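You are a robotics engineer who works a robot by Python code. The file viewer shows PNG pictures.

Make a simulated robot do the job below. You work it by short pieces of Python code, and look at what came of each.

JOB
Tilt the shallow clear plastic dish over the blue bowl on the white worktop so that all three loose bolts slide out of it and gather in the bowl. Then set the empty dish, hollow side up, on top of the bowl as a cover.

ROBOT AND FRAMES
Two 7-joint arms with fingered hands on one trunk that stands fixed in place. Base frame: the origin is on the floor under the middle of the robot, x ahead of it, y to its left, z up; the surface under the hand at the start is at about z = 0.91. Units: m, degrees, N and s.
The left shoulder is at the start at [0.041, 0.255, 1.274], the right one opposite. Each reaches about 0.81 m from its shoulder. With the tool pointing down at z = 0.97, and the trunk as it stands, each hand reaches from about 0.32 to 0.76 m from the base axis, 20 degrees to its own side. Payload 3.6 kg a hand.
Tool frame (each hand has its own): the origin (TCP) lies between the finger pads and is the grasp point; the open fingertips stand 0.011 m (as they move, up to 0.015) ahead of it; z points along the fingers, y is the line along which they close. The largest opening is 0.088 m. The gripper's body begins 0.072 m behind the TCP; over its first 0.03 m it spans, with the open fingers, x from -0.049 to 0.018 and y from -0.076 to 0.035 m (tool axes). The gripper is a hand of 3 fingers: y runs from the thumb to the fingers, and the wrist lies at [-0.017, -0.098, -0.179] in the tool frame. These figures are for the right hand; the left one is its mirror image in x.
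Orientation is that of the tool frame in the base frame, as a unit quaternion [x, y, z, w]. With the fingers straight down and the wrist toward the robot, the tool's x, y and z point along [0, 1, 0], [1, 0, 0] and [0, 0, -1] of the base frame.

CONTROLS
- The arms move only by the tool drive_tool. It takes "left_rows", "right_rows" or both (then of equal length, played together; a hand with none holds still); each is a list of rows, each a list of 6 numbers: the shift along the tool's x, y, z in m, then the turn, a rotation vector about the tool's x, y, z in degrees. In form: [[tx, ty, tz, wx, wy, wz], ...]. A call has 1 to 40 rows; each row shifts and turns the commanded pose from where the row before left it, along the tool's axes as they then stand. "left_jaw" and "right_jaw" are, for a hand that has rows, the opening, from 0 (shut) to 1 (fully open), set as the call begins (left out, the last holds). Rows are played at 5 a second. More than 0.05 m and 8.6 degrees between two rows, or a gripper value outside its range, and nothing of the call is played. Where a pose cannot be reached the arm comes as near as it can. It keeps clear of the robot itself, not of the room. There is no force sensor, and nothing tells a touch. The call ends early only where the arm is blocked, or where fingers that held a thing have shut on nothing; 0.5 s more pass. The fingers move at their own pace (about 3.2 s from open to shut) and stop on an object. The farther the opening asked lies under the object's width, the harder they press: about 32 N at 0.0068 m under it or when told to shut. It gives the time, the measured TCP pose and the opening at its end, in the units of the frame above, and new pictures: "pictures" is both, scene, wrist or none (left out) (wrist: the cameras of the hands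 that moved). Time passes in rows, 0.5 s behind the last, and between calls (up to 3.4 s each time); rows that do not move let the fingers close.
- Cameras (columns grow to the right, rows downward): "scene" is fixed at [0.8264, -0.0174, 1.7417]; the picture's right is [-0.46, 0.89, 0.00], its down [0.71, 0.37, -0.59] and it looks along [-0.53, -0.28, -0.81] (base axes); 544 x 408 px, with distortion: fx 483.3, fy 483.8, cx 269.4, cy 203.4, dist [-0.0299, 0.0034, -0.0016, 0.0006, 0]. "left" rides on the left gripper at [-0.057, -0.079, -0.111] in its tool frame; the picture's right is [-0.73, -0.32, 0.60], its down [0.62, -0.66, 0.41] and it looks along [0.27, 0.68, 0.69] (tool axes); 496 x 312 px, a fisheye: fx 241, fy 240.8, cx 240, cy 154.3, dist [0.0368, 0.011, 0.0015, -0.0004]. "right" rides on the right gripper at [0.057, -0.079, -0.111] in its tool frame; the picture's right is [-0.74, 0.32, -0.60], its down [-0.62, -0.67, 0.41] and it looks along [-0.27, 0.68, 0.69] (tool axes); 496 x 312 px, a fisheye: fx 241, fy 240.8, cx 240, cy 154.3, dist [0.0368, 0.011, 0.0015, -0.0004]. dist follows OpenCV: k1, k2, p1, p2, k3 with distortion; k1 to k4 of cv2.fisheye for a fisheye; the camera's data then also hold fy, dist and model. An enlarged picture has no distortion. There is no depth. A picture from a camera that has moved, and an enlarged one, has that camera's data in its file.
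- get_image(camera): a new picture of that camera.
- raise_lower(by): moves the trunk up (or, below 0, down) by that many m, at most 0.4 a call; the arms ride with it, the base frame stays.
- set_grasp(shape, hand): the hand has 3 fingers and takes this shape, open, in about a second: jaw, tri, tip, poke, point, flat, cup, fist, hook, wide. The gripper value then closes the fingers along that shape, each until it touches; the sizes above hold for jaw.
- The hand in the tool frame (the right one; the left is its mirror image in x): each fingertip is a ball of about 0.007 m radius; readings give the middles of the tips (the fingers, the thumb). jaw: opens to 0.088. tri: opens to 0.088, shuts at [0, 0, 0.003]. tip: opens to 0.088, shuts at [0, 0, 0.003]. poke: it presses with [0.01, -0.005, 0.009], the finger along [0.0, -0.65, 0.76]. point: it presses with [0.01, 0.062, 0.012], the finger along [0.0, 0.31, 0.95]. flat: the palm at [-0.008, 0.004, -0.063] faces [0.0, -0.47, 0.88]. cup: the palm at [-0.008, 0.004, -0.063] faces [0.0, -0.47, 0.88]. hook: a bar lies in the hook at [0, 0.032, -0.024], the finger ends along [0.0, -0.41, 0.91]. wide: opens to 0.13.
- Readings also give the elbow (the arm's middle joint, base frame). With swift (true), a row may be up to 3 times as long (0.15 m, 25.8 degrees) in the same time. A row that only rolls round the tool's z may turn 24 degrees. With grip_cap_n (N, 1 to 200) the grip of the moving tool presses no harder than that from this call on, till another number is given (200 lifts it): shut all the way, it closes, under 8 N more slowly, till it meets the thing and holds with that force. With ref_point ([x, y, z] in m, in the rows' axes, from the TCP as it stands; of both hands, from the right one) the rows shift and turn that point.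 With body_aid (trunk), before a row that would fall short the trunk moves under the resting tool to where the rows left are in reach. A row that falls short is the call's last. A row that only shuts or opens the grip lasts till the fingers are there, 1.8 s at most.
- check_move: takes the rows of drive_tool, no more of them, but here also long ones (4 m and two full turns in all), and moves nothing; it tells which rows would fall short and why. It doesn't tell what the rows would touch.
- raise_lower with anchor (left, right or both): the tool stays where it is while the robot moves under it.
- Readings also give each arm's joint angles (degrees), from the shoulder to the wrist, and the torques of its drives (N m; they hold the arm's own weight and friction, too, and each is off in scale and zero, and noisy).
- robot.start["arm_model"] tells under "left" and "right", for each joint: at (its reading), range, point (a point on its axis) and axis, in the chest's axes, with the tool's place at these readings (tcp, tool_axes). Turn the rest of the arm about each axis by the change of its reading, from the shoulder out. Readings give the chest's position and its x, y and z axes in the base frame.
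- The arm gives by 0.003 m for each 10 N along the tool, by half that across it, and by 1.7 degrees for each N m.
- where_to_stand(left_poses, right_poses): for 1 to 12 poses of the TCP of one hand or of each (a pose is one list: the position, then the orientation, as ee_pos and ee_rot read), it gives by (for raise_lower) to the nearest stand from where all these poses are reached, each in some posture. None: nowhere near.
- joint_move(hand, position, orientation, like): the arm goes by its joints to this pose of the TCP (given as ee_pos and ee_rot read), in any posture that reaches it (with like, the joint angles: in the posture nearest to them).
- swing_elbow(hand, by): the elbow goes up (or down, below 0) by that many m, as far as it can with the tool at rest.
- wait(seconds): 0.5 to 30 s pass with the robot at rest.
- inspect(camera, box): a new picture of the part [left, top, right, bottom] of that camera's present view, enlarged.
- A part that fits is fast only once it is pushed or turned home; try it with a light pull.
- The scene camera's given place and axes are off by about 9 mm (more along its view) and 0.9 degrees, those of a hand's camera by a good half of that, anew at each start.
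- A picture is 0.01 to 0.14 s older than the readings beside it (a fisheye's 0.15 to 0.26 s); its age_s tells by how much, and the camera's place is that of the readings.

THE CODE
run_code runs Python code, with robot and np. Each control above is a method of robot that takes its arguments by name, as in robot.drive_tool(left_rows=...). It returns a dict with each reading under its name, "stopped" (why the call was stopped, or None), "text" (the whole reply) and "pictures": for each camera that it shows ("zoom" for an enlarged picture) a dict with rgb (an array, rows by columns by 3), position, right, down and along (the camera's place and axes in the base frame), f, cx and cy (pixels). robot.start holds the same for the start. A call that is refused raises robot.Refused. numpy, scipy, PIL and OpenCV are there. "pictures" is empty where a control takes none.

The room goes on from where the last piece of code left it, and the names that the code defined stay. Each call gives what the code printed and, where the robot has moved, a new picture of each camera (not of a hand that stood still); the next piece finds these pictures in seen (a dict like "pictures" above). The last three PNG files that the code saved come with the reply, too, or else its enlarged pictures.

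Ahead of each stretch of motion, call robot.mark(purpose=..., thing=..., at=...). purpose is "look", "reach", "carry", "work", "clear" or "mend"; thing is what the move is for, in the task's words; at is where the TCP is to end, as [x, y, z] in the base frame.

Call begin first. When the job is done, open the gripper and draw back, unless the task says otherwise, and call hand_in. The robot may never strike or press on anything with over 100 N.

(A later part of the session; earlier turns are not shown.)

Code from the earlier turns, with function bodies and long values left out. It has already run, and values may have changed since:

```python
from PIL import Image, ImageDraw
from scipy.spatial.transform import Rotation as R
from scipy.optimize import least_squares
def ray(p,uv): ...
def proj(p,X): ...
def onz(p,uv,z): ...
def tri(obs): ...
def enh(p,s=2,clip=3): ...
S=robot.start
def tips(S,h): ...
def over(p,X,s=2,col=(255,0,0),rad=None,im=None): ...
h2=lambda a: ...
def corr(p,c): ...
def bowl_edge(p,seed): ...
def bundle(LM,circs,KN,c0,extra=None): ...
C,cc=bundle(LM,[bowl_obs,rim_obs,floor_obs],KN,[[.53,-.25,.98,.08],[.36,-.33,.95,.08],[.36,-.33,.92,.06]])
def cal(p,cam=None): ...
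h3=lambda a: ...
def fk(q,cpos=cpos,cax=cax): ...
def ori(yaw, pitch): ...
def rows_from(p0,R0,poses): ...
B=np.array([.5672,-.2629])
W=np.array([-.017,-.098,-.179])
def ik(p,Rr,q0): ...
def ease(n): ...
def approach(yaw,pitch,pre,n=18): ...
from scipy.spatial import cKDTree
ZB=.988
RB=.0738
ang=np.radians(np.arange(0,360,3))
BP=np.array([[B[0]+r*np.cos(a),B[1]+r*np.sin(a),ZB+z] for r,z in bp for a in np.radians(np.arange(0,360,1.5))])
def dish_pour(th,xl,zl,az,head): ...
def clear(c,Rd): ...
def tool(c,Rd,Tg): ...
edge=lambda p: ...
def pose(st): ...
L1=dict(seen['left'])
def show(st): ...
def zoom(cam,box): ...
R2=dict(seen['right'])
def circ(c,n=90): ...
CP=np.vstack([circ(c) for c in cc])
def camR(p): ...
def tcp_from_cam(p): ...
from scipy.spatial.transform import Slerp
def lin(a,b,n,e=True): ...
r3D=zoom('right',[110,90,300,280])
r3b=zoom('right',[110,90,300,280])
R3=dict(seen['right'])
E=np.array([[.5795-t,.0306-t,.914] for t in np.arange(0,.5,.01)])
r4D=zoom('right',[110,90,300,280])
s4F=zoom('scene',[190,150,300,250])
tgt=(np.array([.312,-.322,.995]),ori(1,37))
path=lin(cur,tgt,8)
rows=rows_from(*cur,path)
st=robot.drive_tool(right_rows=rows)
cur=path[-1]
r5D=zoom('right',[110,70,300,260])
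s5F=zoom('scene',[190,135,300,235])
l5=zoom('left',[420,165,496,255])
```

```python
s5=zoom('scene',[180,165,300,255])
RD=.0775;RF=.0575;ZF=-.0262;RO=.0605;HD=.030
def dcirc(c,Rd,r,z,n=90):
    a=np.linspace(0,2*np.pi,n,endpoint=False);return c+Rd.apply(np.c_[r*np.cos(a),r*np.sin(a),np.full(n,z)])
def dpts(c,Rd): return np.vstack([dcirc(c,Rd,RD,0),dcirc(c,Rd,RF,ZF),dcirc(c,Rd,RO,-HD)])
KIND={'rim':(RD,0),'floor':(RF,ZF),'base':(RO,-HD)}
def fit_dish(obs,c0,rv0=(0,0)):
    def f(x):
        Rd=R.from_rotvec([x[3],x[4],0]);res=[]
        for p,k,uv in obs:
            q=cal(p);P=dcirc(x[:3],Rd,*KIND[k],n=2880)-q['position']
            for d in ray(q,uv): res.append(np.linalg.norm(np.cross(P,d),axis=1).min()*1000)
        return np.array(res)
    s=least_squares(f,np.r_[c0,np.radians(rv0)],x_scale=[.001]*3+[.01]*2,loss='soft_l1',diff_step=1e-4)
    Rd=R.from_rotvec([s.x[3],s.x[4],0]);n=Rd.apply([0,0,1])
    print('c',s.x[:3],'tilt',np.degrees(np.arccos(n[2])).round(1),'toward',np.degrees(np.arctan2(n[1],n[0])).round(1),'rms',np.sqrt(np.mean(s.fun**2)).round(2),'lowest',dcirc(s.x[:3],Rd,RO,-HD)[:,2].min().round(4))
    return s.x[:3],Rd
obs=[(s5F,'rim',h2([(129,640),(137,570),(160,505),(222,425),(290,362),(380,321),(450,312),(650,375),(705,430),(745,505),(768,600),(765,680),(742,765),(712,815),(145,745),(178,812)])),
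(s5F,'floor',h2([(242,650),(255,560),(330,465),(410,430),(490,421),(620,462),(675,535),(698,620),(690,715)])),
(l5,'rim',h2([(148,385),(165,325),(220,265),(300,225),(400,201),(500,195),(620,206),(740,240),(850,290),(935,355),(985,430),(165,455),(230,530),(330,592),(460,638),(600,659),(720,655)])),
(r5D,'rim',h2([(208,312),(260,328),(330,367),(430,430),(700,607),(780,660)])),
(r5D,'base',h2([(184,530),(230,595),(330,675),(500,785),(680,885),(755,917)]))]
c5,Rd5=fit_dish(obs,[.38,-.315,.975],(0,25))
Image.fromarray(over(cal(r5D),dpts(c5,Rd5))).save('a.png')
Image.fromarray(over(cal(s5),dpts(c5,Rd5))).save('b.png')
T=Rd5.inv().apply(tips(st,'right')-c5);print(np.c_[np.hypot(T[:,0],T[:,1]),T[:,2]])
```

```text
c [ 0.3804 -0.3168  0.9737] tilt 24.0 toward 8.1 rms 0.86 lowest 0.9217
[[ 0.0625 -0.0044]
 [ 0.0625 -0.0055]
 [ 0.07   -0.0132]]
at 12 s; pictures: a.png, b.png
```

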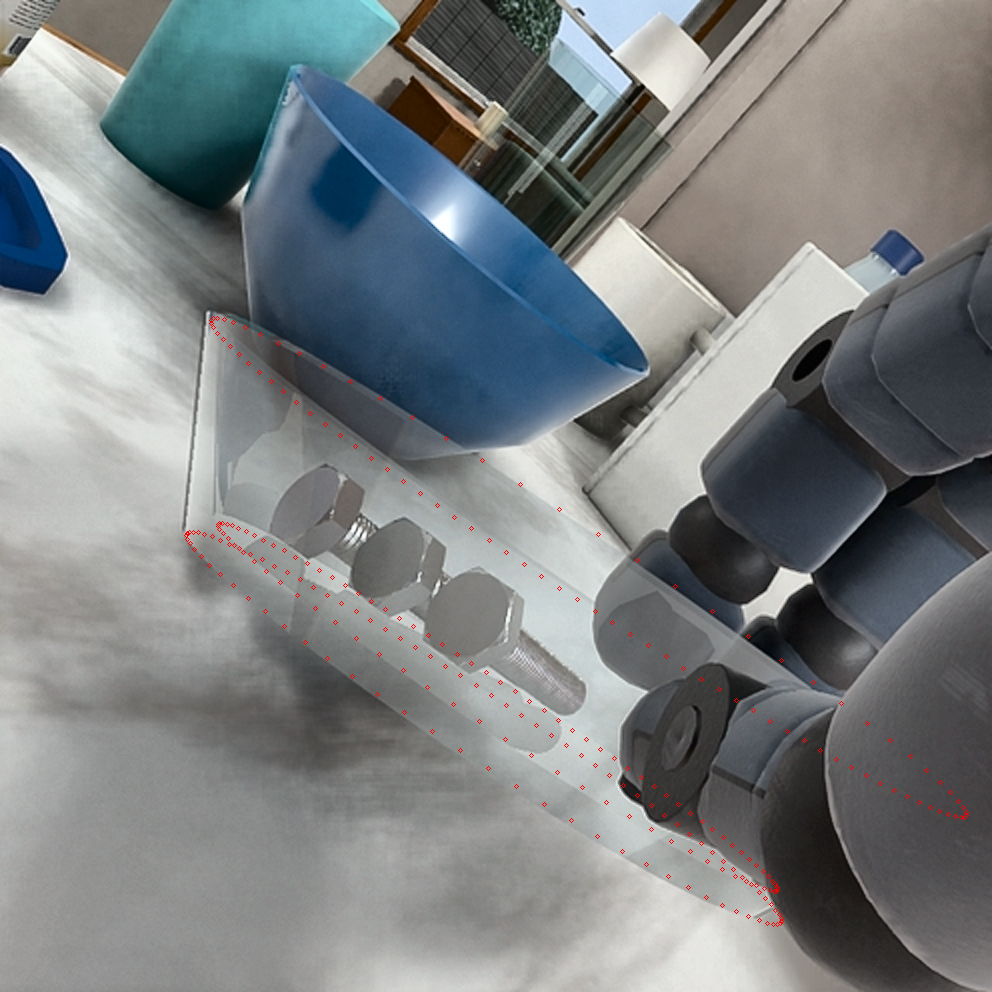

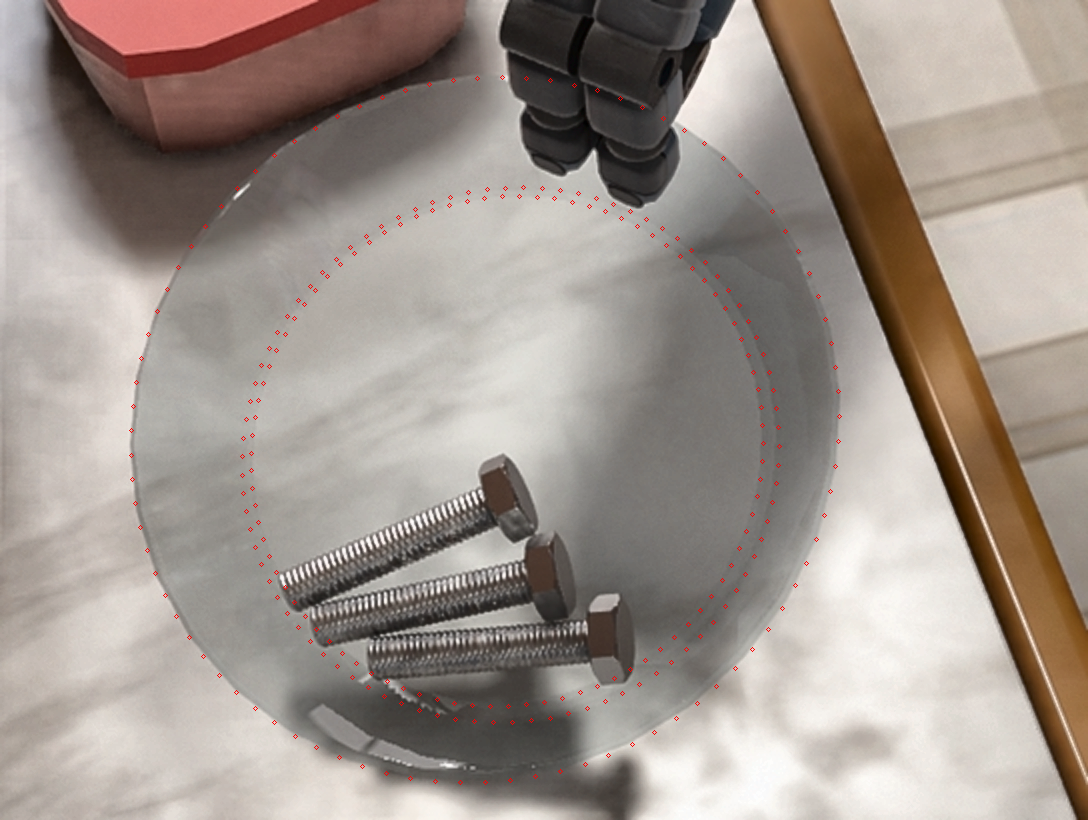

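```python
cur=(np.array([.3133,-.3205,.9935]),ori(1,37))
prof=np.array([(0,-HD),(RO,-HD),(RD,0)]);prof=np.c_[np.interp(np.linspace(0,2,41),range(3),prof[:,0]),np.interp(np.linspace(0,2,41),range(3),prof[:,1])]
DP=np.array([[r*np.cos(a),r*np.sin(a),z] for r,z in prof for a in ang])
def rel(cur,c,Rd): return cur[1].inv().apply(c-cur[0]),cur[1].inv()*Rd
def dish_at(ps,Td): return ps[0]+ps[1].apply(Td[0]),ps[1]*Td[1]
def info(ps,Td):
    c,Rd=dish_at(ps,Td);n=Rd.apply([0,0,1]);rim=dcirc(c,Rd,RD,0,720);lip=rim[rim[:,2].argmin()]
    w=ps[0]+ps[1].apply(W)
    return f"tcp {ps[0]} tilt {np.degrees(np.arccos(n[2])):.0f} az {np.degrees(np.arctan2(n[1],n[0])):.0f} lip {lip-np.r_[B,ZB]} clear {clear(c,Rd):.3f} wrist {edge(w):.2f} {w[2]:.2f}"
Td=rel(cur,c5,Rd5)
Rt=ori(12,45);c_,Rd_=dish_at((np.zeros(3),Rt),Td);rim=dcirc(c_,Rd_,RD,0,720);lip=rim[rim[:,2].argmin()]
pt=np.r_[B+np.array([.005,.002]),ZB+.052]-lip
sl=Slerp([0,1],R.concatenate([cur[1],Rt]))
k1=np.array([.325,-.319,1.06]);k2=np.array([.36,-.315,pt[2]+.012])
path=[((1-s)**3*cur[0]+3*s*(1-s)**2*k1+3*s*s*(1-s)*k2+s**3*pt,sl(1-(1-s)**1.5)) for s in ease(14)]
for ps in path: print(info(ps,Td))
rows=rows_from(*cur,path)
ck=robot.check_move(right_rows=rows)['text'];print(ck)
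if ck.startswith('every') and min(clear(*dish_at(ps,Td)) for ps in path)>.025:
    robot.mark(purpose='carry',thing='shallow clear plastic dish',at=[float(v) for v in pt])
    st=robot.drive_tool(right_rows=rows);cur=path[-1];show(st)
    def views(c):
        out=[]
        for cam,hw in (('scene',(66,50)),('left',(55,55))):
            u=proj(cal(S['pictures']['scene'] if cam=='scene' else L1),c)[0]
            out.append(zoom(cam,[int(u[0]-hw[0]),int(u[1]-hw[1]),int(min(u[0]+hw[0],544 if cam=='scene' else 496)),int(u[1]+hw[1])]))
        out.append(zoom('right',[95,75,295,275]))
        return out
    V=views(dish_at(cur,Td)[0])
    for p,n in zip(V,'abc'): Image.fromarray(over(cal(p),dpts(*dish_at(pose(st),Td)))).save(n+'.png')
```

```text
tcp [ 0.3138 -0.3204  0.9964] tilt 24 az 8 lip [-0.1161 -0.0434 -0.0425] clear 0.061 wrist -0.06 1.08
tcp [ 0.3155 -0.3202  1.0042] tilt 23 az 9 lip [-0.1142 -0.0416 -0.0335] clear 0.056 wrist -0.05 1.09
tcp [ 0.3184 -0.3199  1.0153] tilt 23 az 10 lip [-0.1109 -0.0388 -0.0207] clear 0.048 wrist -0.05 1.09
tcp [ 0.3231 -0.3193  1.0281] tilt 22 az 11 lip [-0.106  -0.0346 -0.0057] clear 0.038 wrist -0.04 1.10
tcp [ 0.3299 -0.3185  1.0409] tilt 21 az 13 lip [-0.0991 -0.0305  0.0095] clear 0.031 wrist -0.04 1.11
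tcp [ 0.339  -0.3174  1.0526] tilt 20 az 15 lip [-0.09   -0.0254  0.0236] clear 0.031 wrist -0.03 1.12
tcp [ 0.3506 -0.3161  1.062 ] tilt 19 az 17 lip [-0.0787 -0.0201  0.0354] clear 0.031 wrist -0.02 1.13
tcp [ 0.3643 -0.3144  1.0688] tilt 18 az 18 lip [-0.0654 -0.015   0.0443] clear 0.028 wrist -0.01 1.13
tcp [ 0.3796 -0.3126  1.0729] tilt 17 az 20 lip [-0.0505 -0.0102  0.0501] clear 0.027 wrist 0.00 1.13
tcp [ 0.3956 -0.3108  1.0746] tilt 17 az 21 lip [-0.035  -0.0058  0.0531] clear 0.030 wrist 0.02 1.13
tcp [ 0.4108 -0.309   1.0744] tilt 16 az 22 lip [-0.0201 -0.0021  0.0539] clear 0.033 wrist 0.03 1.13
tcp [ 0.4238 -0.3074  1.0734] tilt 16 az 22 lip [-0.0072  0.0002  0.0534] clear 0.035 wrist 0.04 1.13
tcp [ 0.4328 -0.3064  1.0722] tilt 16 az 22 lip [0.0017 0.0016 0.0525] clear 0.035 wrist 0.04 1.13
tcp [ 0.4361 -0.306   1.0717] tilt 16 az 22 lip [0.005 0.002 0.052] clear 0.035 wrist 0.04 1.13
every row is in reach
right fingertips at the last pose, as now bent (base frame): [[0.442, -0.297, 1.076], [0.446, -0.316, 1.076], [0.433, -0.309, 1.069]]
stopped None t 14.8
right_ee_pos [0.4363, -0.3082, 1.0715]
right_ee_rot [0.582, 0.718, 0.297, 0.239]
right_opening 0.0
right_shape jaw
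right_fingertips [[0.0103, 0.0074, 0.0038], [-0.01, 0.0078, 0.0045], [0.0, -0.0037, 0.001]]
right_joint angles [-17.6, 19.9, 10.9, 124.0, 44.7, -26.2, -20.8]
right_joint torques [3.07, 5.2, 2.27, 5.91, 0.19, 1.32, 0.08]
right_elbow [-0.0386, -0.3658, 1.0758]
chest position [0.0121, -0.0018, 1.3599]
at 15 s; pictures: scene, right, a.png, b.png, c.png
```

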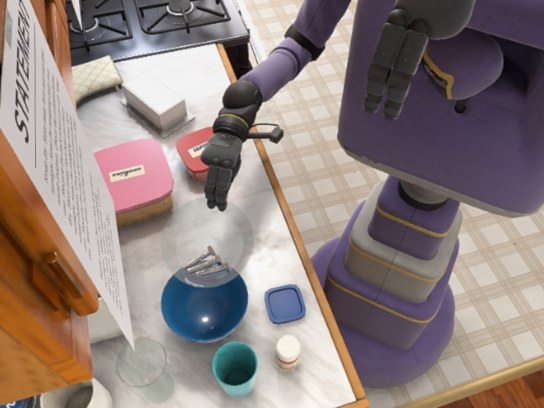

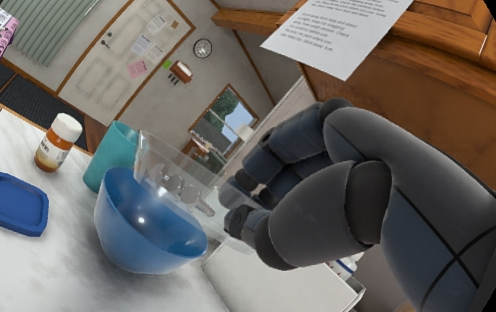

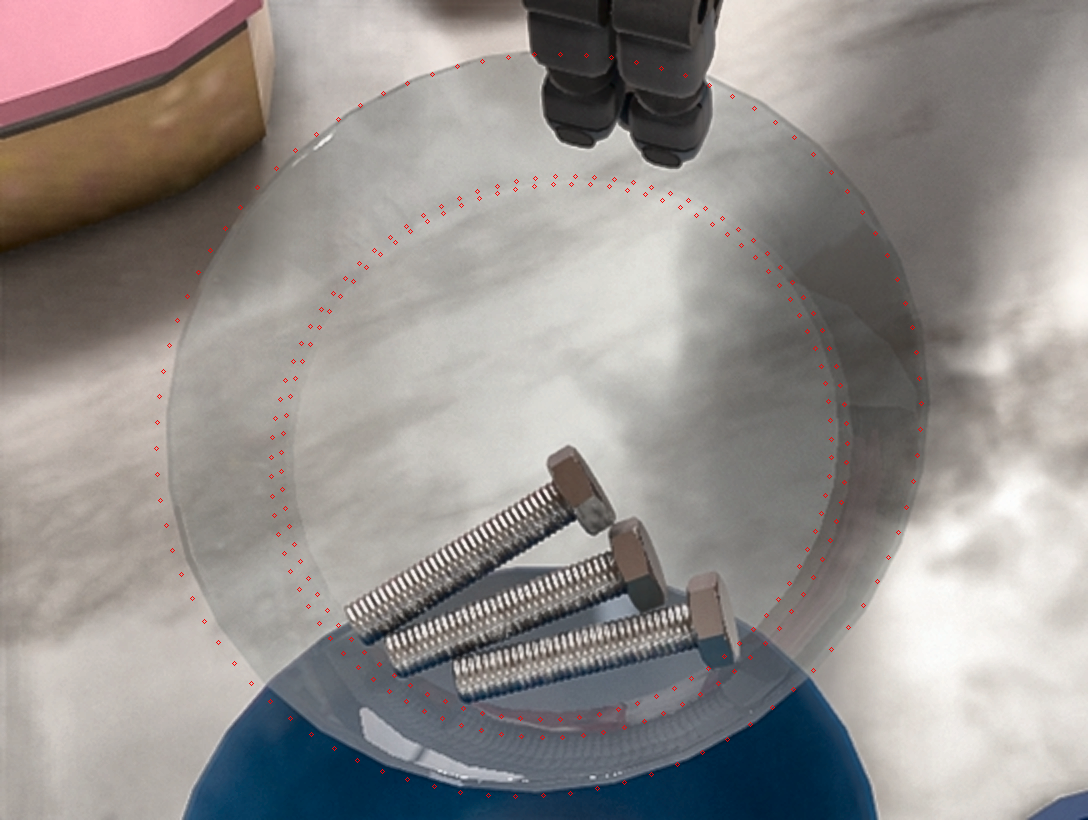

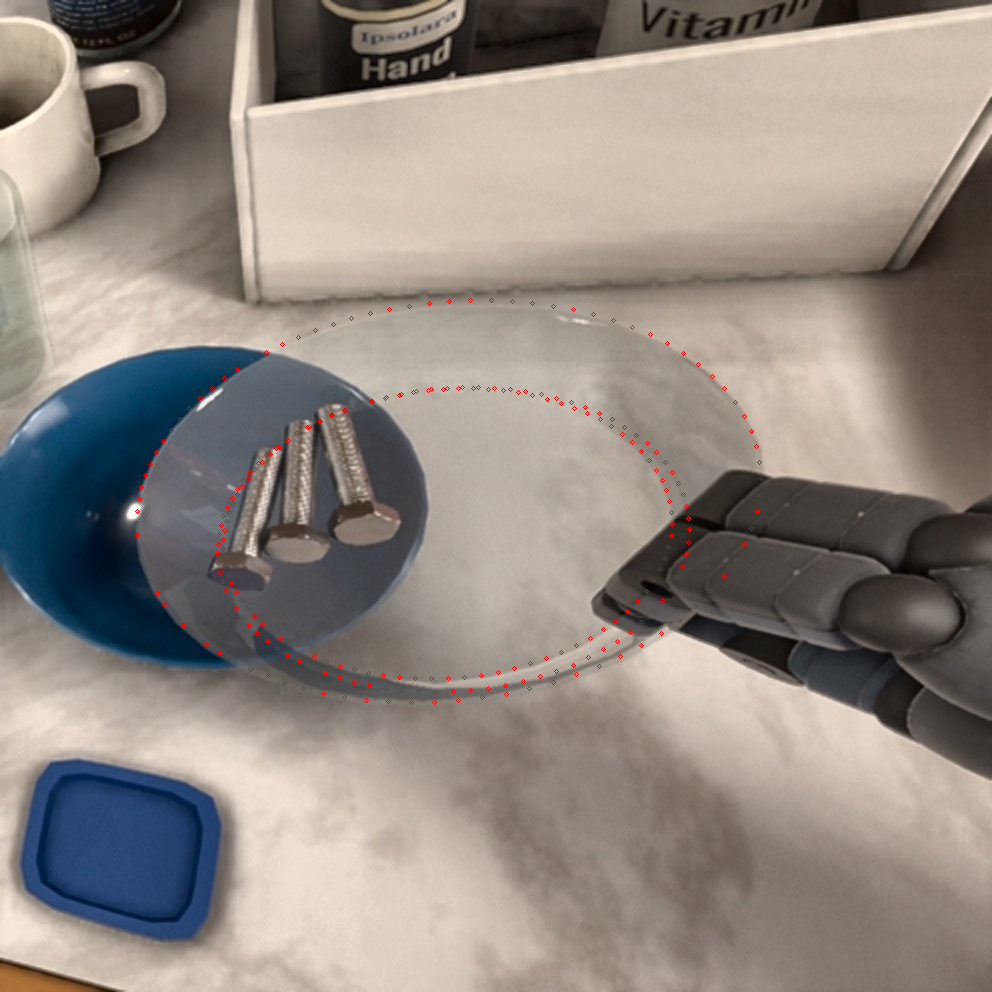

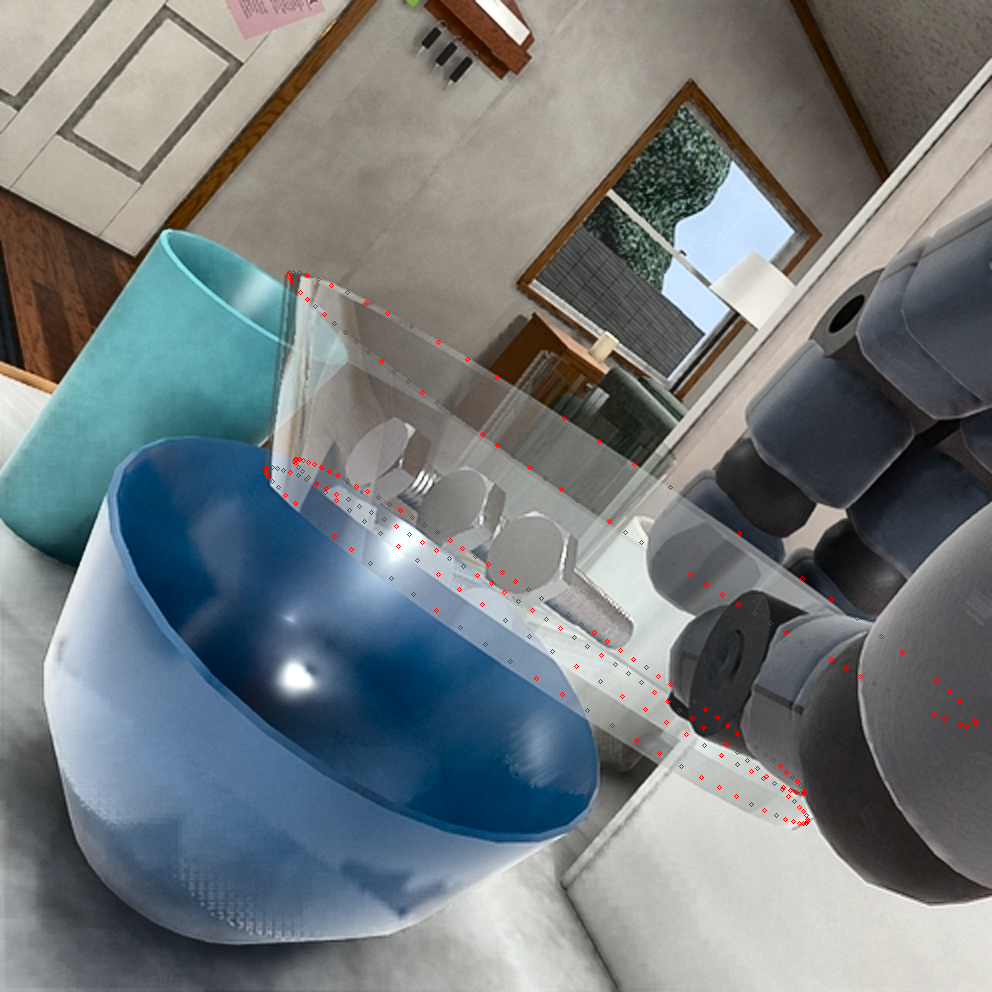

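```python
from scipy.interpolate import PchipInterpolator as PC
c6,Rd6=dish_at(cur,Td);n6=Rd6.apply([0,0,1]);az=np.arctan2(n6[1],n6[0]);th0=np.degrees(np.arccos(n6[2]))
u=np.array([np.cos(az),np.sin(az),0]);ax=np.cross([0,0,1],u)
rim=dcirc(c6,Rd6,RD,0,1440);lip0=rim[rim[:,2].argmin()];base=cur
off0=lip0-np.r_[B,ZB]
fx=PC([th0,40,60,75,90,110],[off0@u,.002,-.002,-.005,-.006,-.004]);fz=PC([th0,40,60,75,90,110],[off0[2],.017,-.002,-.012,-.016,-.014])
def pour_pose(th):
    Rt=R.from_rotvec(ax*np.radians(th-th0));l=np.r_[B,ZB+fz(th)]+u*fx(th)+ax*(off0@ax)
    return l+Rt.apply(base[0]-lip0),Rt*base[1]
steps=np.array([1,2.5,4,5,5,5,5,4.5,4,3.5,3,3,2.5,2.5,2.5,2.5,2.5,2.5,2.5,2.5,2.5,2,1.5,.5,0,0])
ths=th0+np.cumsum(steps)
path=[pour_pose(t) for t in ths]
for ps in path[::2]: print(info(ps,Td))
rows=rows_from(*cur,path)
ck=robot.check_move(right_rows=rows)['text'];print(ck)
if ck.startswith('every') and min(clear(*dish_at(ps,Td)) for ps in path)>.012:
    robot.mark(purpose='work',thing='tilt the dish so the three bolts slide into the blue bowl',at=[float(v) for v in path[-1][0]])
    st=robot.drive_tool(right_rows=rows);cur=path[-1];show(st)
    V=views(np.r_[B,1.02])
    for p,n in zip(V,'abc'): Image.fromarray(over(cal(p),dpts(*dish_at(pose(st),Td)))).save(n+'.png')
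```

```text
tcp [ 0.4365 -0.3058  1.0725] tilt 17 az 22 lip [0.0049 0.002  0.0503] clear 0.034 wrist 0.04 1.13
tcp [ 0.4402 -0.3043  1.0776] tilt 24 az 22 lip [0.0042 0.0017 0.0395] clear 0.029 wrist 0.05 1.16
tcp [ 0.4489 -0.3007  1.0862] tilt 34 az 22 lip [0.0028 0.0011 0.0249] clear 0.022 wrist 0.06 1.20
tcp [ 0.4609 -0.2958  1.0952] tilt 44 az 22 lip [0.0013 0.0005 0.013 ] clear 0.018 wrist 0.07 1.24
tcp [ 0.4733 -0.2906  1.1023] tilt 52 az 22 lip [-0.0003 -0.0002  0.0046] clear 0.016 wrist 0.09 1.26
tcp [ 0.4841 -0.2862  1.1071] tilt 59 az 22 lip [-0.0016 -0.0007 -0.0009] clear 0.016 wrist 0.10 1.28
tcp [ 0.494  -0.2821  1.1103] tilt 64 az 22 lip [-0.0027 -0.0012 -0.0052] clear 0.016 wrist 0.11 1.29
tcp [ 0.5034 -0.2782  1.1124] tilt 69 az 22 lip [-0.0037 -0.0016 -0.0088] clear 0.016 wrist 0.12 1.30
tcp [ 0.5136 -0.274   1.1144] tilt 74 az 22 lip [-0.0045 -0.0019 -0.0116] clear 0.017 wrist 0.13 1.31
tcp [ 0.5244 -0.2695  1.1162] tilt 79 az 22 lip [-0.005  -0.0021 -0.0136] clear 0.017 wrist 0.14 1.32
tcp [ 0.5356 -0.2649  1.1173] tilt 84 az 22 lip [-0.0053 -0.0023 -0.0152] clear 0.016 wrist 0.15 1.32
tcp [ 0.5437 -0.2616  1.1178] tilt 88 az 22 lip [-0.0055 -0.0023 -0.0158] clear 0.016 wrist 0.16 1.32
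tcp [ 0.5448 -0.2611  1.1179] tilt 88 az 22 lip [-0.0055 -0.0023 -0.0159] clear 0.016 wrist 0.16 1.32
every row is in reach
right fingertips at the last pose, as now bent (base frame): [[0.546, -0.254, 1.11], [0.553, -0.272, 1.114], [0.54, -0.265, 1.12]]
stopped None t 20.1
right_ee_pos [0.5448, -0.2642, 1.1201]
right_ee_rot [0.579, 0.778, -0.235, -0.064]
right_opening 0.0
right_shape jaw
right_fingertips [[0.0099, 0.0056, 0.003], [-0.0098, 0.006, 0.0027], [0.0002, -0.0061, 0.0015]]
right_joint angles [52.4, 14.1, -20.6, 79.2, 18.9, -112.2, -4.9]
right_joint torques [14.44, 1.9, 2.39, 4.56, -0.16, 0.19, 0.01]
right_elbow [0.2821, -0.3207, 1.1879]
chest position [0.0126, -0.0018, 1.3588]
at 20 s; pictures: scene, right, a.png, b.png, c.png
```

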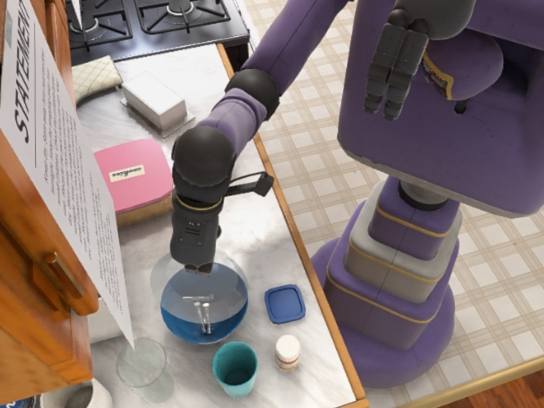

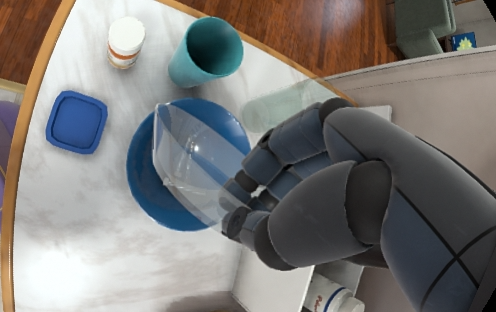

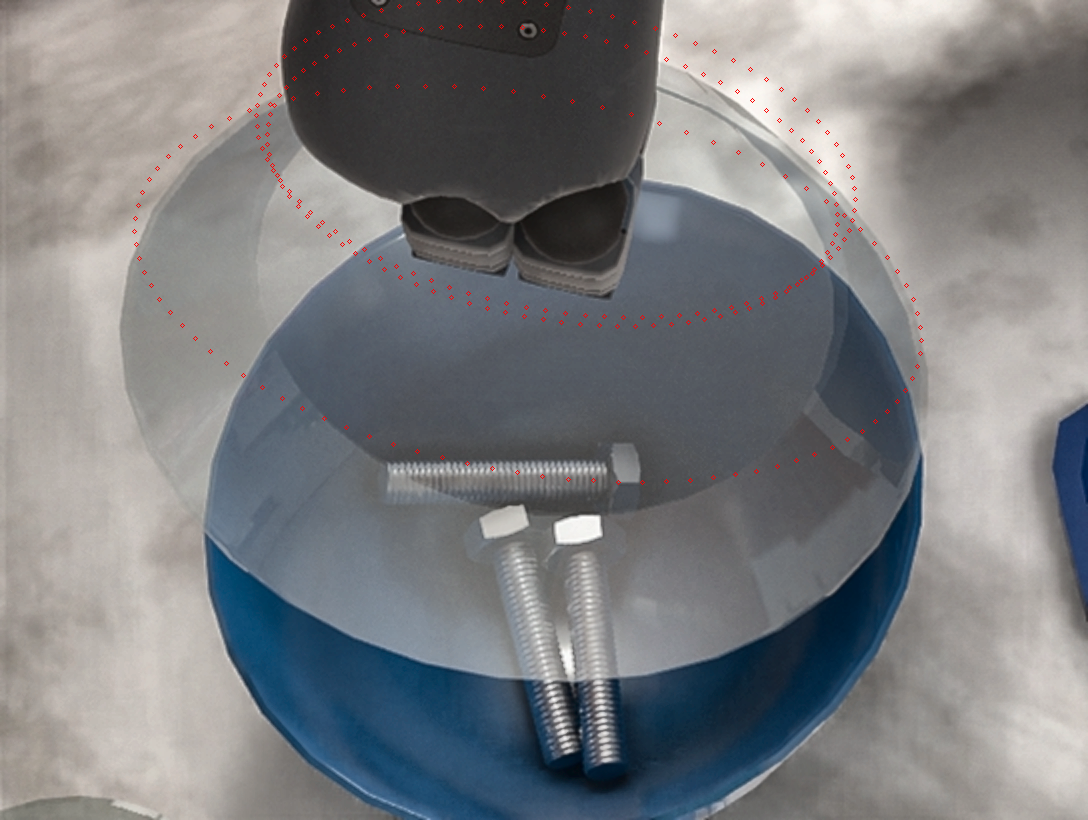

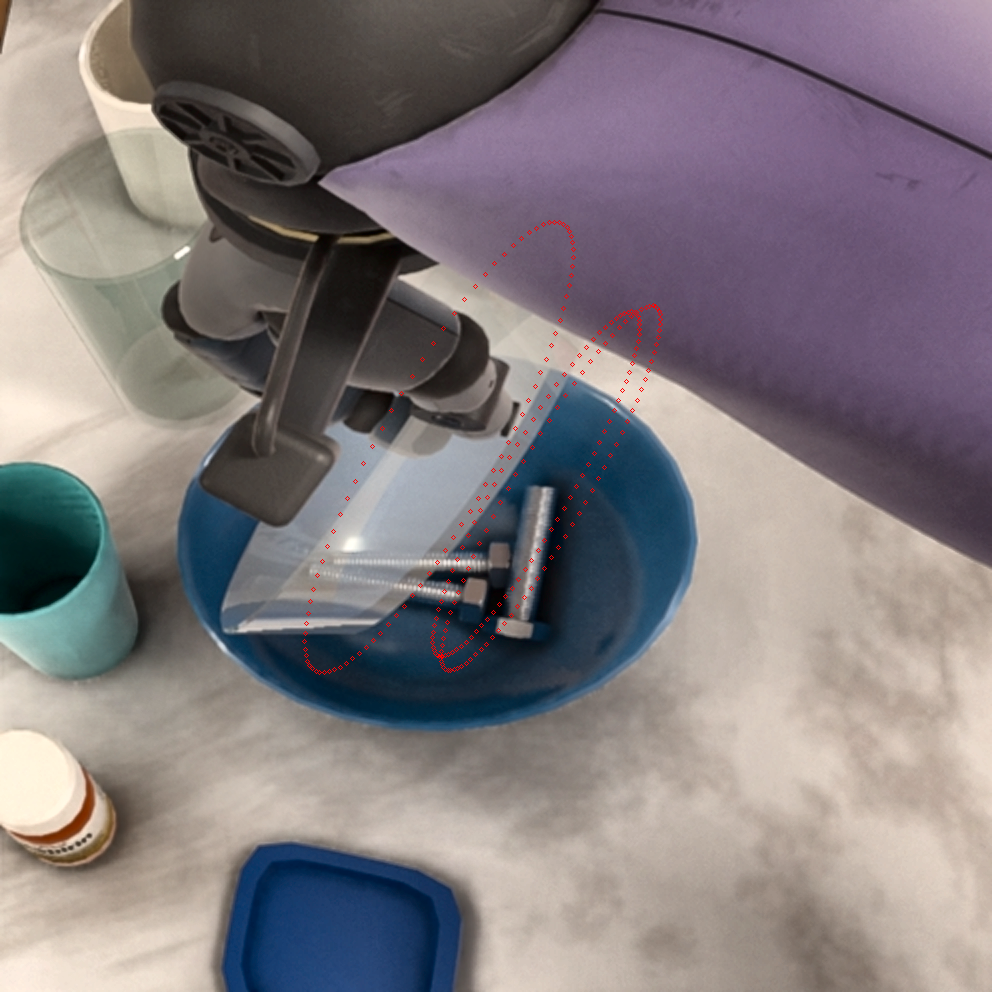

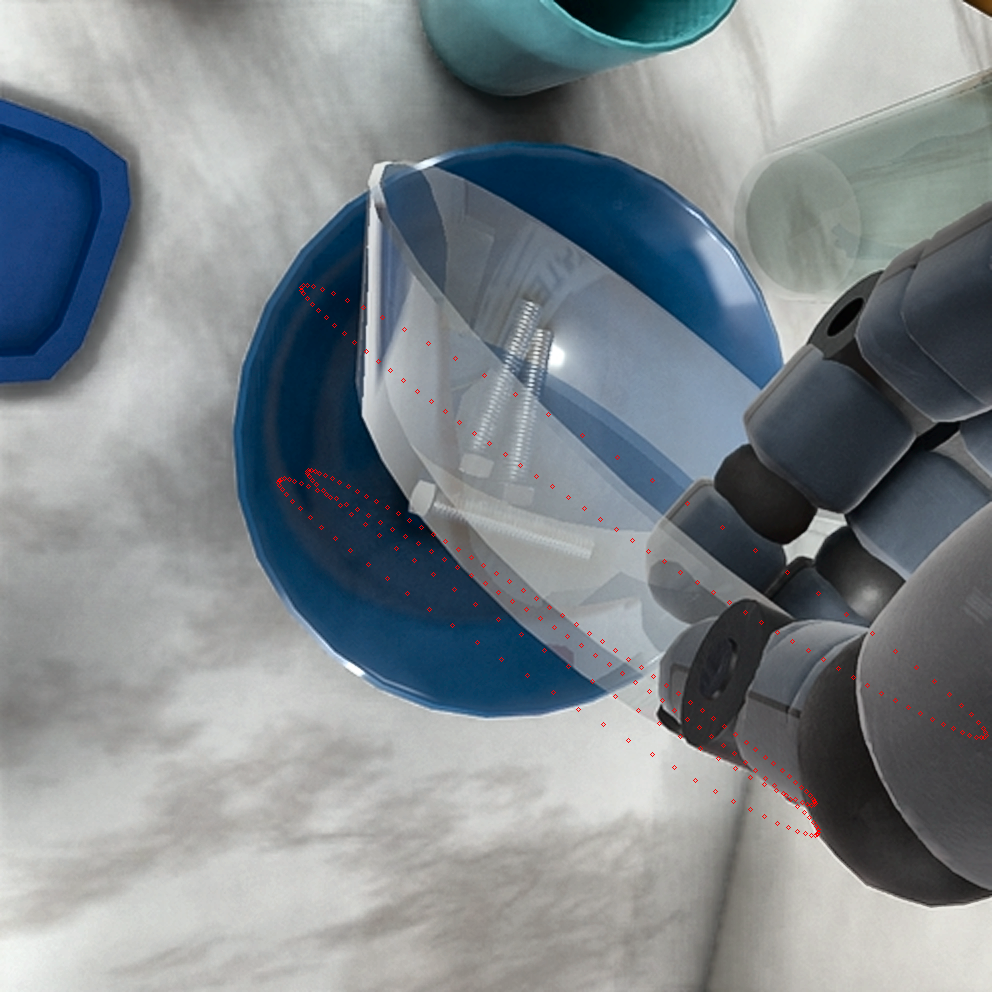

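```python
V7=V;S7=st
obs=[(V[0],'rim',h2([(120,330),(130,260),(165,190),(220,135),(135,410),(175,490),(240,560),(330,625),(430,664),(540,681),(660,670),(760,637),(845,578),(905,497),(926,400),(915,320),(870,230),(800,150)])),
(V[0],'floor',h2([(257,245),(270,190),(265,315),(305,395),(380,461),(470,503),(560,516),(660,505),(740,472),(805,410),(832,330),(822,240)])),
(V[2],'rim',h2([(385,160),(450,172),(560,238),(680,325),(755,388)])),
(V[2],'base',h2([(362,412),(385,465),(470,580),(560,655),(650,720)]))]
c7,Rd7=fit_dish(obs,[.58,-.25,1.055],np.array([-np.sin(az),np.cos(az)])*68)
cur=pose(st)
T=Rd7.inv().apply(tips(st,'right')-c7);print(np.c_[np.hypot(T[:,0],T[:,1]),T[:,2]])
Td7=rel(cur,c7,Rd7);print(info(cur,Td7));print(Td7[0],Td7[1].apply([0,0,1]),Td[0],Td[1].apply([0,0,1]))
for p,n in zip(V,'abc'): Image.fromarray(over(cal(p),circ(cc[0]),col=(255,255,0),im=over(cal(p),dpts(c7,Rd7)))).save(n+'.png')
```

```text
c [ 0.5794 -0.2559  1.0652] tilt 65.9 toward 24.9 rms 0.56 lowest 0.9977
[[ 0.0584 -0.008 ]
 [ 0.0602 -0.008 ]
 [ 0.0685 -0.0144]]
tcp [ 0.5448 -0.2642  1.1201] tilt 66 az 25 lip [0.0409 0.0204 0.0065] clear 0.021 wrist 0.16 1.32
[0.0061 0.0561 0.0331] [ 0.0219  0.6252 -0.7802] [0.0025 0.0417 0.0562] [ 0.0501  0.8721 -0.4867]
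at 20 s; pictures: a.png, b.png, c.png
```

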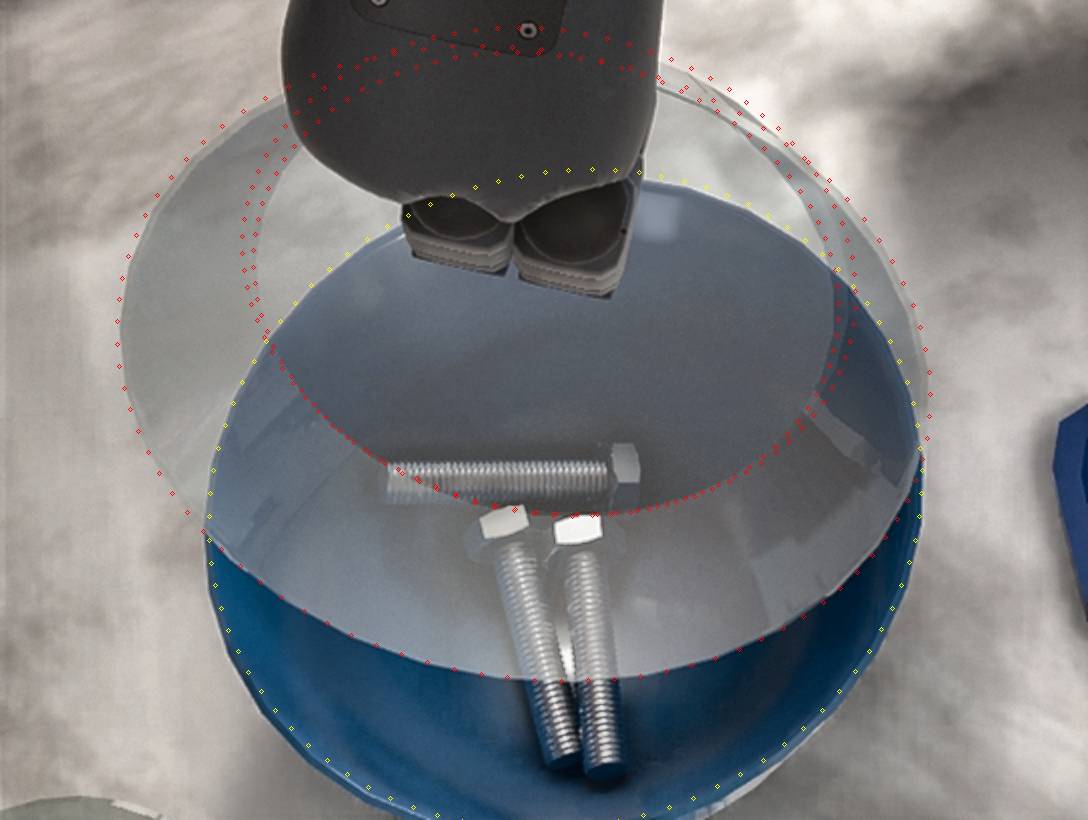

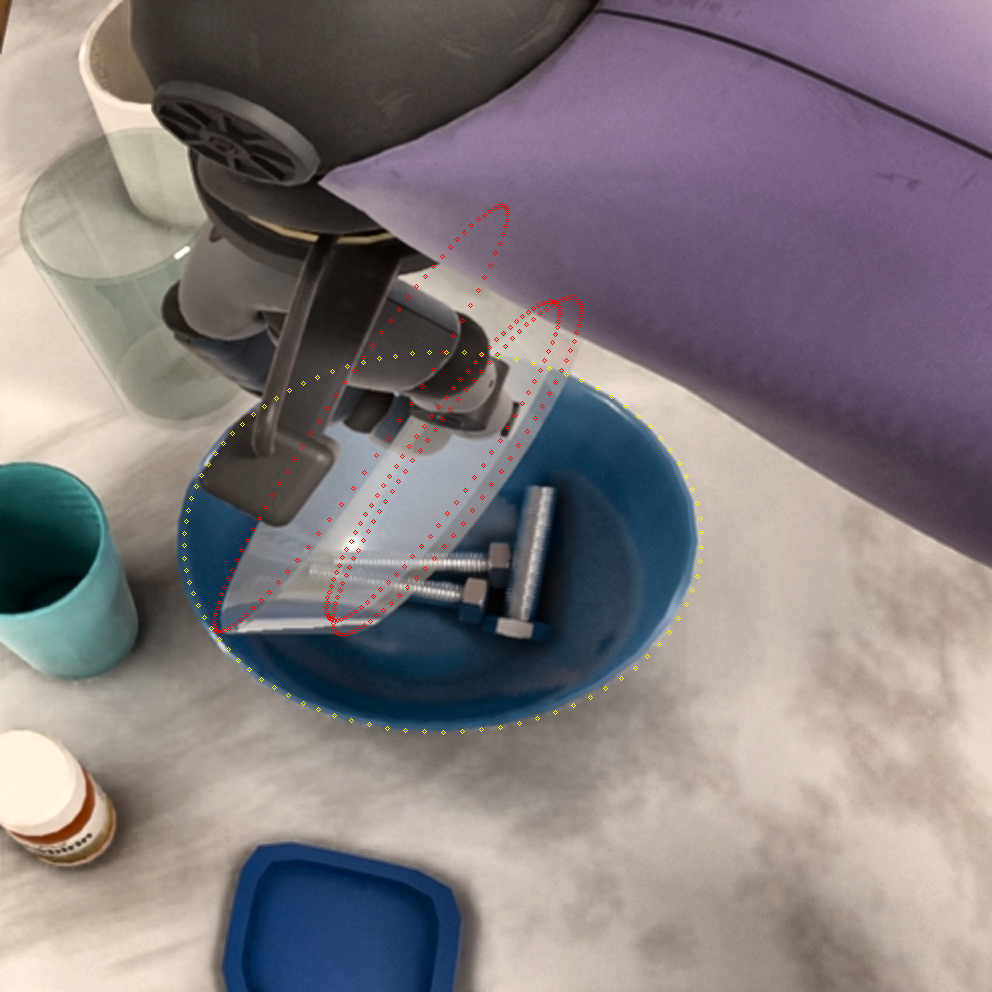

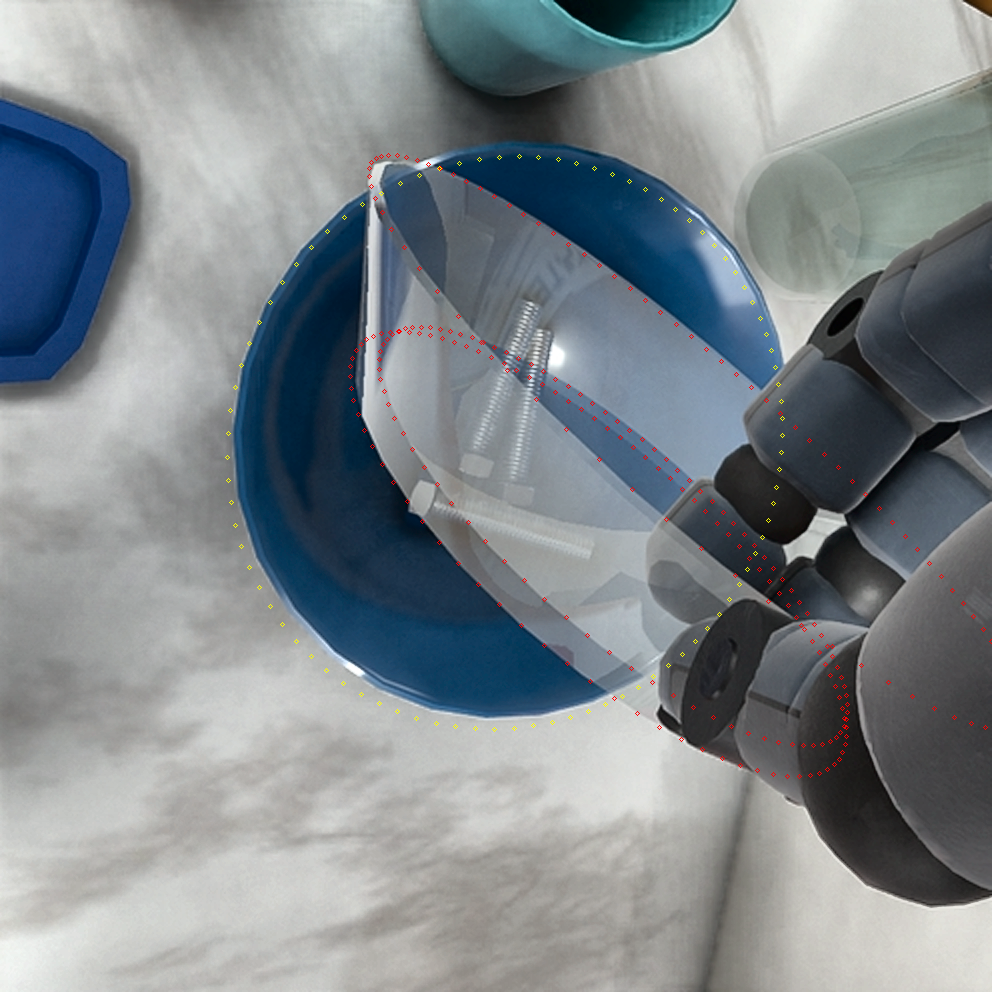

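```python
def fit_circle_z(p,uv,z,r=None):
    P=onz(cal(p),uv,z)[:,:2]
    s=least_squares(lambda x:np.hypot(*(P-x[:2]).T)-x[2],np.r_[P.mean(0),.07]);return s.x
b7=fit_circle_z(V7[0],h2([(205,545),(212,465),(245,375),(305,295),(400,235),(650,181),(740,202),(840,265),(900,350),(922,450),(912,580),(865,675),(790,755),(700,803),(350,793),(262,712),(222,635)]),ZB);print(b7)
BP[:,:2]+=b7[:2]-B;BT=cKDTree(BP);B=b7[:2]
def sag(Td,a):
    Rs=R.from_rotvec([np.radians(a),0,0]);k=np.array([0,0,.003]);return k+Rs.apply(Td[0]-k),Rs*Td[1]
Te=sag(Td7,6);print(Te[1].apply([0,0,1]))
def level_pose(Rr,Td,c):
    n=(Rr*Td[1]).apply([0,0,1]);v=np.cross(n,[0,0,1]);Rl=R.from_rotvec(v/np.linalg.norm(v)*np.arccos(n[2]))*Rr
    return np.array(c)-Rl.apply(Td[0]),Rl
tgt=level_pose(ori(13,44),Te,np.r_[B,ZB+.045])
ca=dish_at(cur,Te)[0];cb=np.r_[B,ZB+.045];sl=Slerp([0,1],R.concatenate([cur[1],tgt[1]]))
path=[]
for s in ease(15):
    c=ca*(1-s)+cb*s+np.array([0,0,.036])*s*(1-s);Rr=sl(s);path.append((c-Rr.apply(Te[0]),Rr))
for ps in path: print(info(ps,Te),round(clear(*dish_at(ps,Td7)),3),round(clear(*dish_at(ps,sag(Td7,12))),3))
rows=rows_from(*cur,path)
ck=robot.check_move(right_rows=rows)['text'];print(ck)
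if ck.startswith('every') and min(clear(*dish_at(ps,Te)) for ps in path)>.012:
    robot.mark(purpose='carry',thing='empty dish, onto the blue bowl as a cover',at=[float(v) for v in tgt[0]-[0,0,.023]])
    st=robot.drive_tool(right_rows=rows);cur=path[-1];show(st)
    V=views(np.r_[B,1.01])
    for p,n in zip(V,'abc'): Image.fromarray(over(cal(p),circ(np.r_[B,ZB,RB]),col=(255,255,0),im=over(cal(p),dpts(*dish_at(pose(st),Te))))).save(n+'.png')
```

```text
[ 0.5688 -0.2616  0.0746]
[ 0.0219  0.7033 -0.7105]
tcp [ 0.5439 -0.2646  1.1197] tilt 71 az 24 lip [0.0286 0.0136 0.0006] clear 0.023 wrist 0.16 1.32 0.022 0.022
tcp [ 0.5413 -0.2658  1.1185] tilt 68 az 24 lip [0.0314 0.0148 0.002 ] clear 0.023 wrist 0.16 1.32 0.022 0.022
tcp [ 0.5375 -0.2675  1.1162] tilt 64 az 24 lip [0.0356 0.0166 0.0042] clear 0.023 wrist 0.15 1.32 0.022 0.022
tcp [ 0.5328 -0.2696  1.1125] tilt 59 az 24 lip [0.0408 0.0189 0.0073] clear 0.022 wrist 0.14 1.31 0.022 0.022
tcp [ 0.5277 -0.272   1.1072] tilt 53 az 24 lip [0.0465 0.0213 0.0112] clear 0.022 wrist 0.13 1.30 0.023 0.021
tcp [ 0.5226 -0.2743  1.1001] tilt 46 az 24 lip [0.0523 0.0238 0.0156] clear 0.021 wrist 0.12 1.28 0.027 0.02
tcp [ 0.518  -0.2765  1.0914] tilt 39 az 24 lip [0.0577 0.0261 0.0204] clear 0.022 wrist 0.11 1.26 0.029 0.018
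tcp [ 0.514  -0.2784  1.0812] tilt 32 az 24 lip [0.0623 0.0281 0.0254] clear 0.024 wrist 0.11 1.23 0.03 0.016
tcp [ 0.5109 -0.2798  1.0702] tilt 25 az 24 lip [0.066  0.0297 0.0302] clear 0.024 wrist 0.10 1.21 0.03 0.017
tcp [ 0.5088 -0.2809  1.0589] tilt 19 az 24 lip [0.0685 0.0307 0.0346] clear 0.023 wrist 0.09 1.18 0.029 0.017
tcp [ 0.5075 -0.2815  1.0479] tilt 13 az 24 lip [0.0701 0.0314 0.0384] clear 0.021 wrist 0.09 1.15 0.028 0.016
tcp [ 0.507  -0.2818  1.0382] tilt 7 az 24 lip [0.0708 0.0316 0.0413] clear 0.020 wrist 0.08 1.12 0.028 0.015
tcp [ 0.5069 -0.2819  1.0304] tilt 3 az 24 lip [0.0709 0.0317 0.0433] clear 0.019 wrist 0.08 1.10 0.025 0.013
tcp [ 0.507  -0.2819  1.0252] tilt 1 az 24 lip [0.0708 0.0316 0.0446] clear 0.018 wrist 0.08 1.09 0.021 0.012
tcp [ 0.5071 -0.2819  1.0234] tilt 0 az 76 lip [0.0646 0.0428 0.045 ] clear 0.018 wrist 0.08 1.08 0.02 0.012
every row is in reach
right fingertips at the last pose, as now bent (base frame): [[0.51, -0.27, 1.026], [0.515, -0.29, 1.025], [0.504, -0.282, 1.017]]
stopped None t 23.7
right_ee_pos [0.5061, -0.2812, 1.0229]
right_ee_rot [0.58, 0.721, 0.304, 0.227]
right_opening 0.0
right_shape jaw
right_fingertips [[0.0099, 0.0056, 0.003], [-0.0098, 0.0061, 0.0024], [0.0002, -0.0061, 0.0015]]
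right_joint angles [-4.3, 21.4, -1.7, 105.6, 41.0, -17.6, -18.3]
right_joint torques [5.91, 4.14, 2.33, 5.44, -0.01, 0.94, 0.08]
right_elbow [0.0296, -0.3686, 1.07]
chest position [0.0125, -0.001, 1.3592]
at 24 s; pictures: scene, right, a.png, b.png, c.png
```

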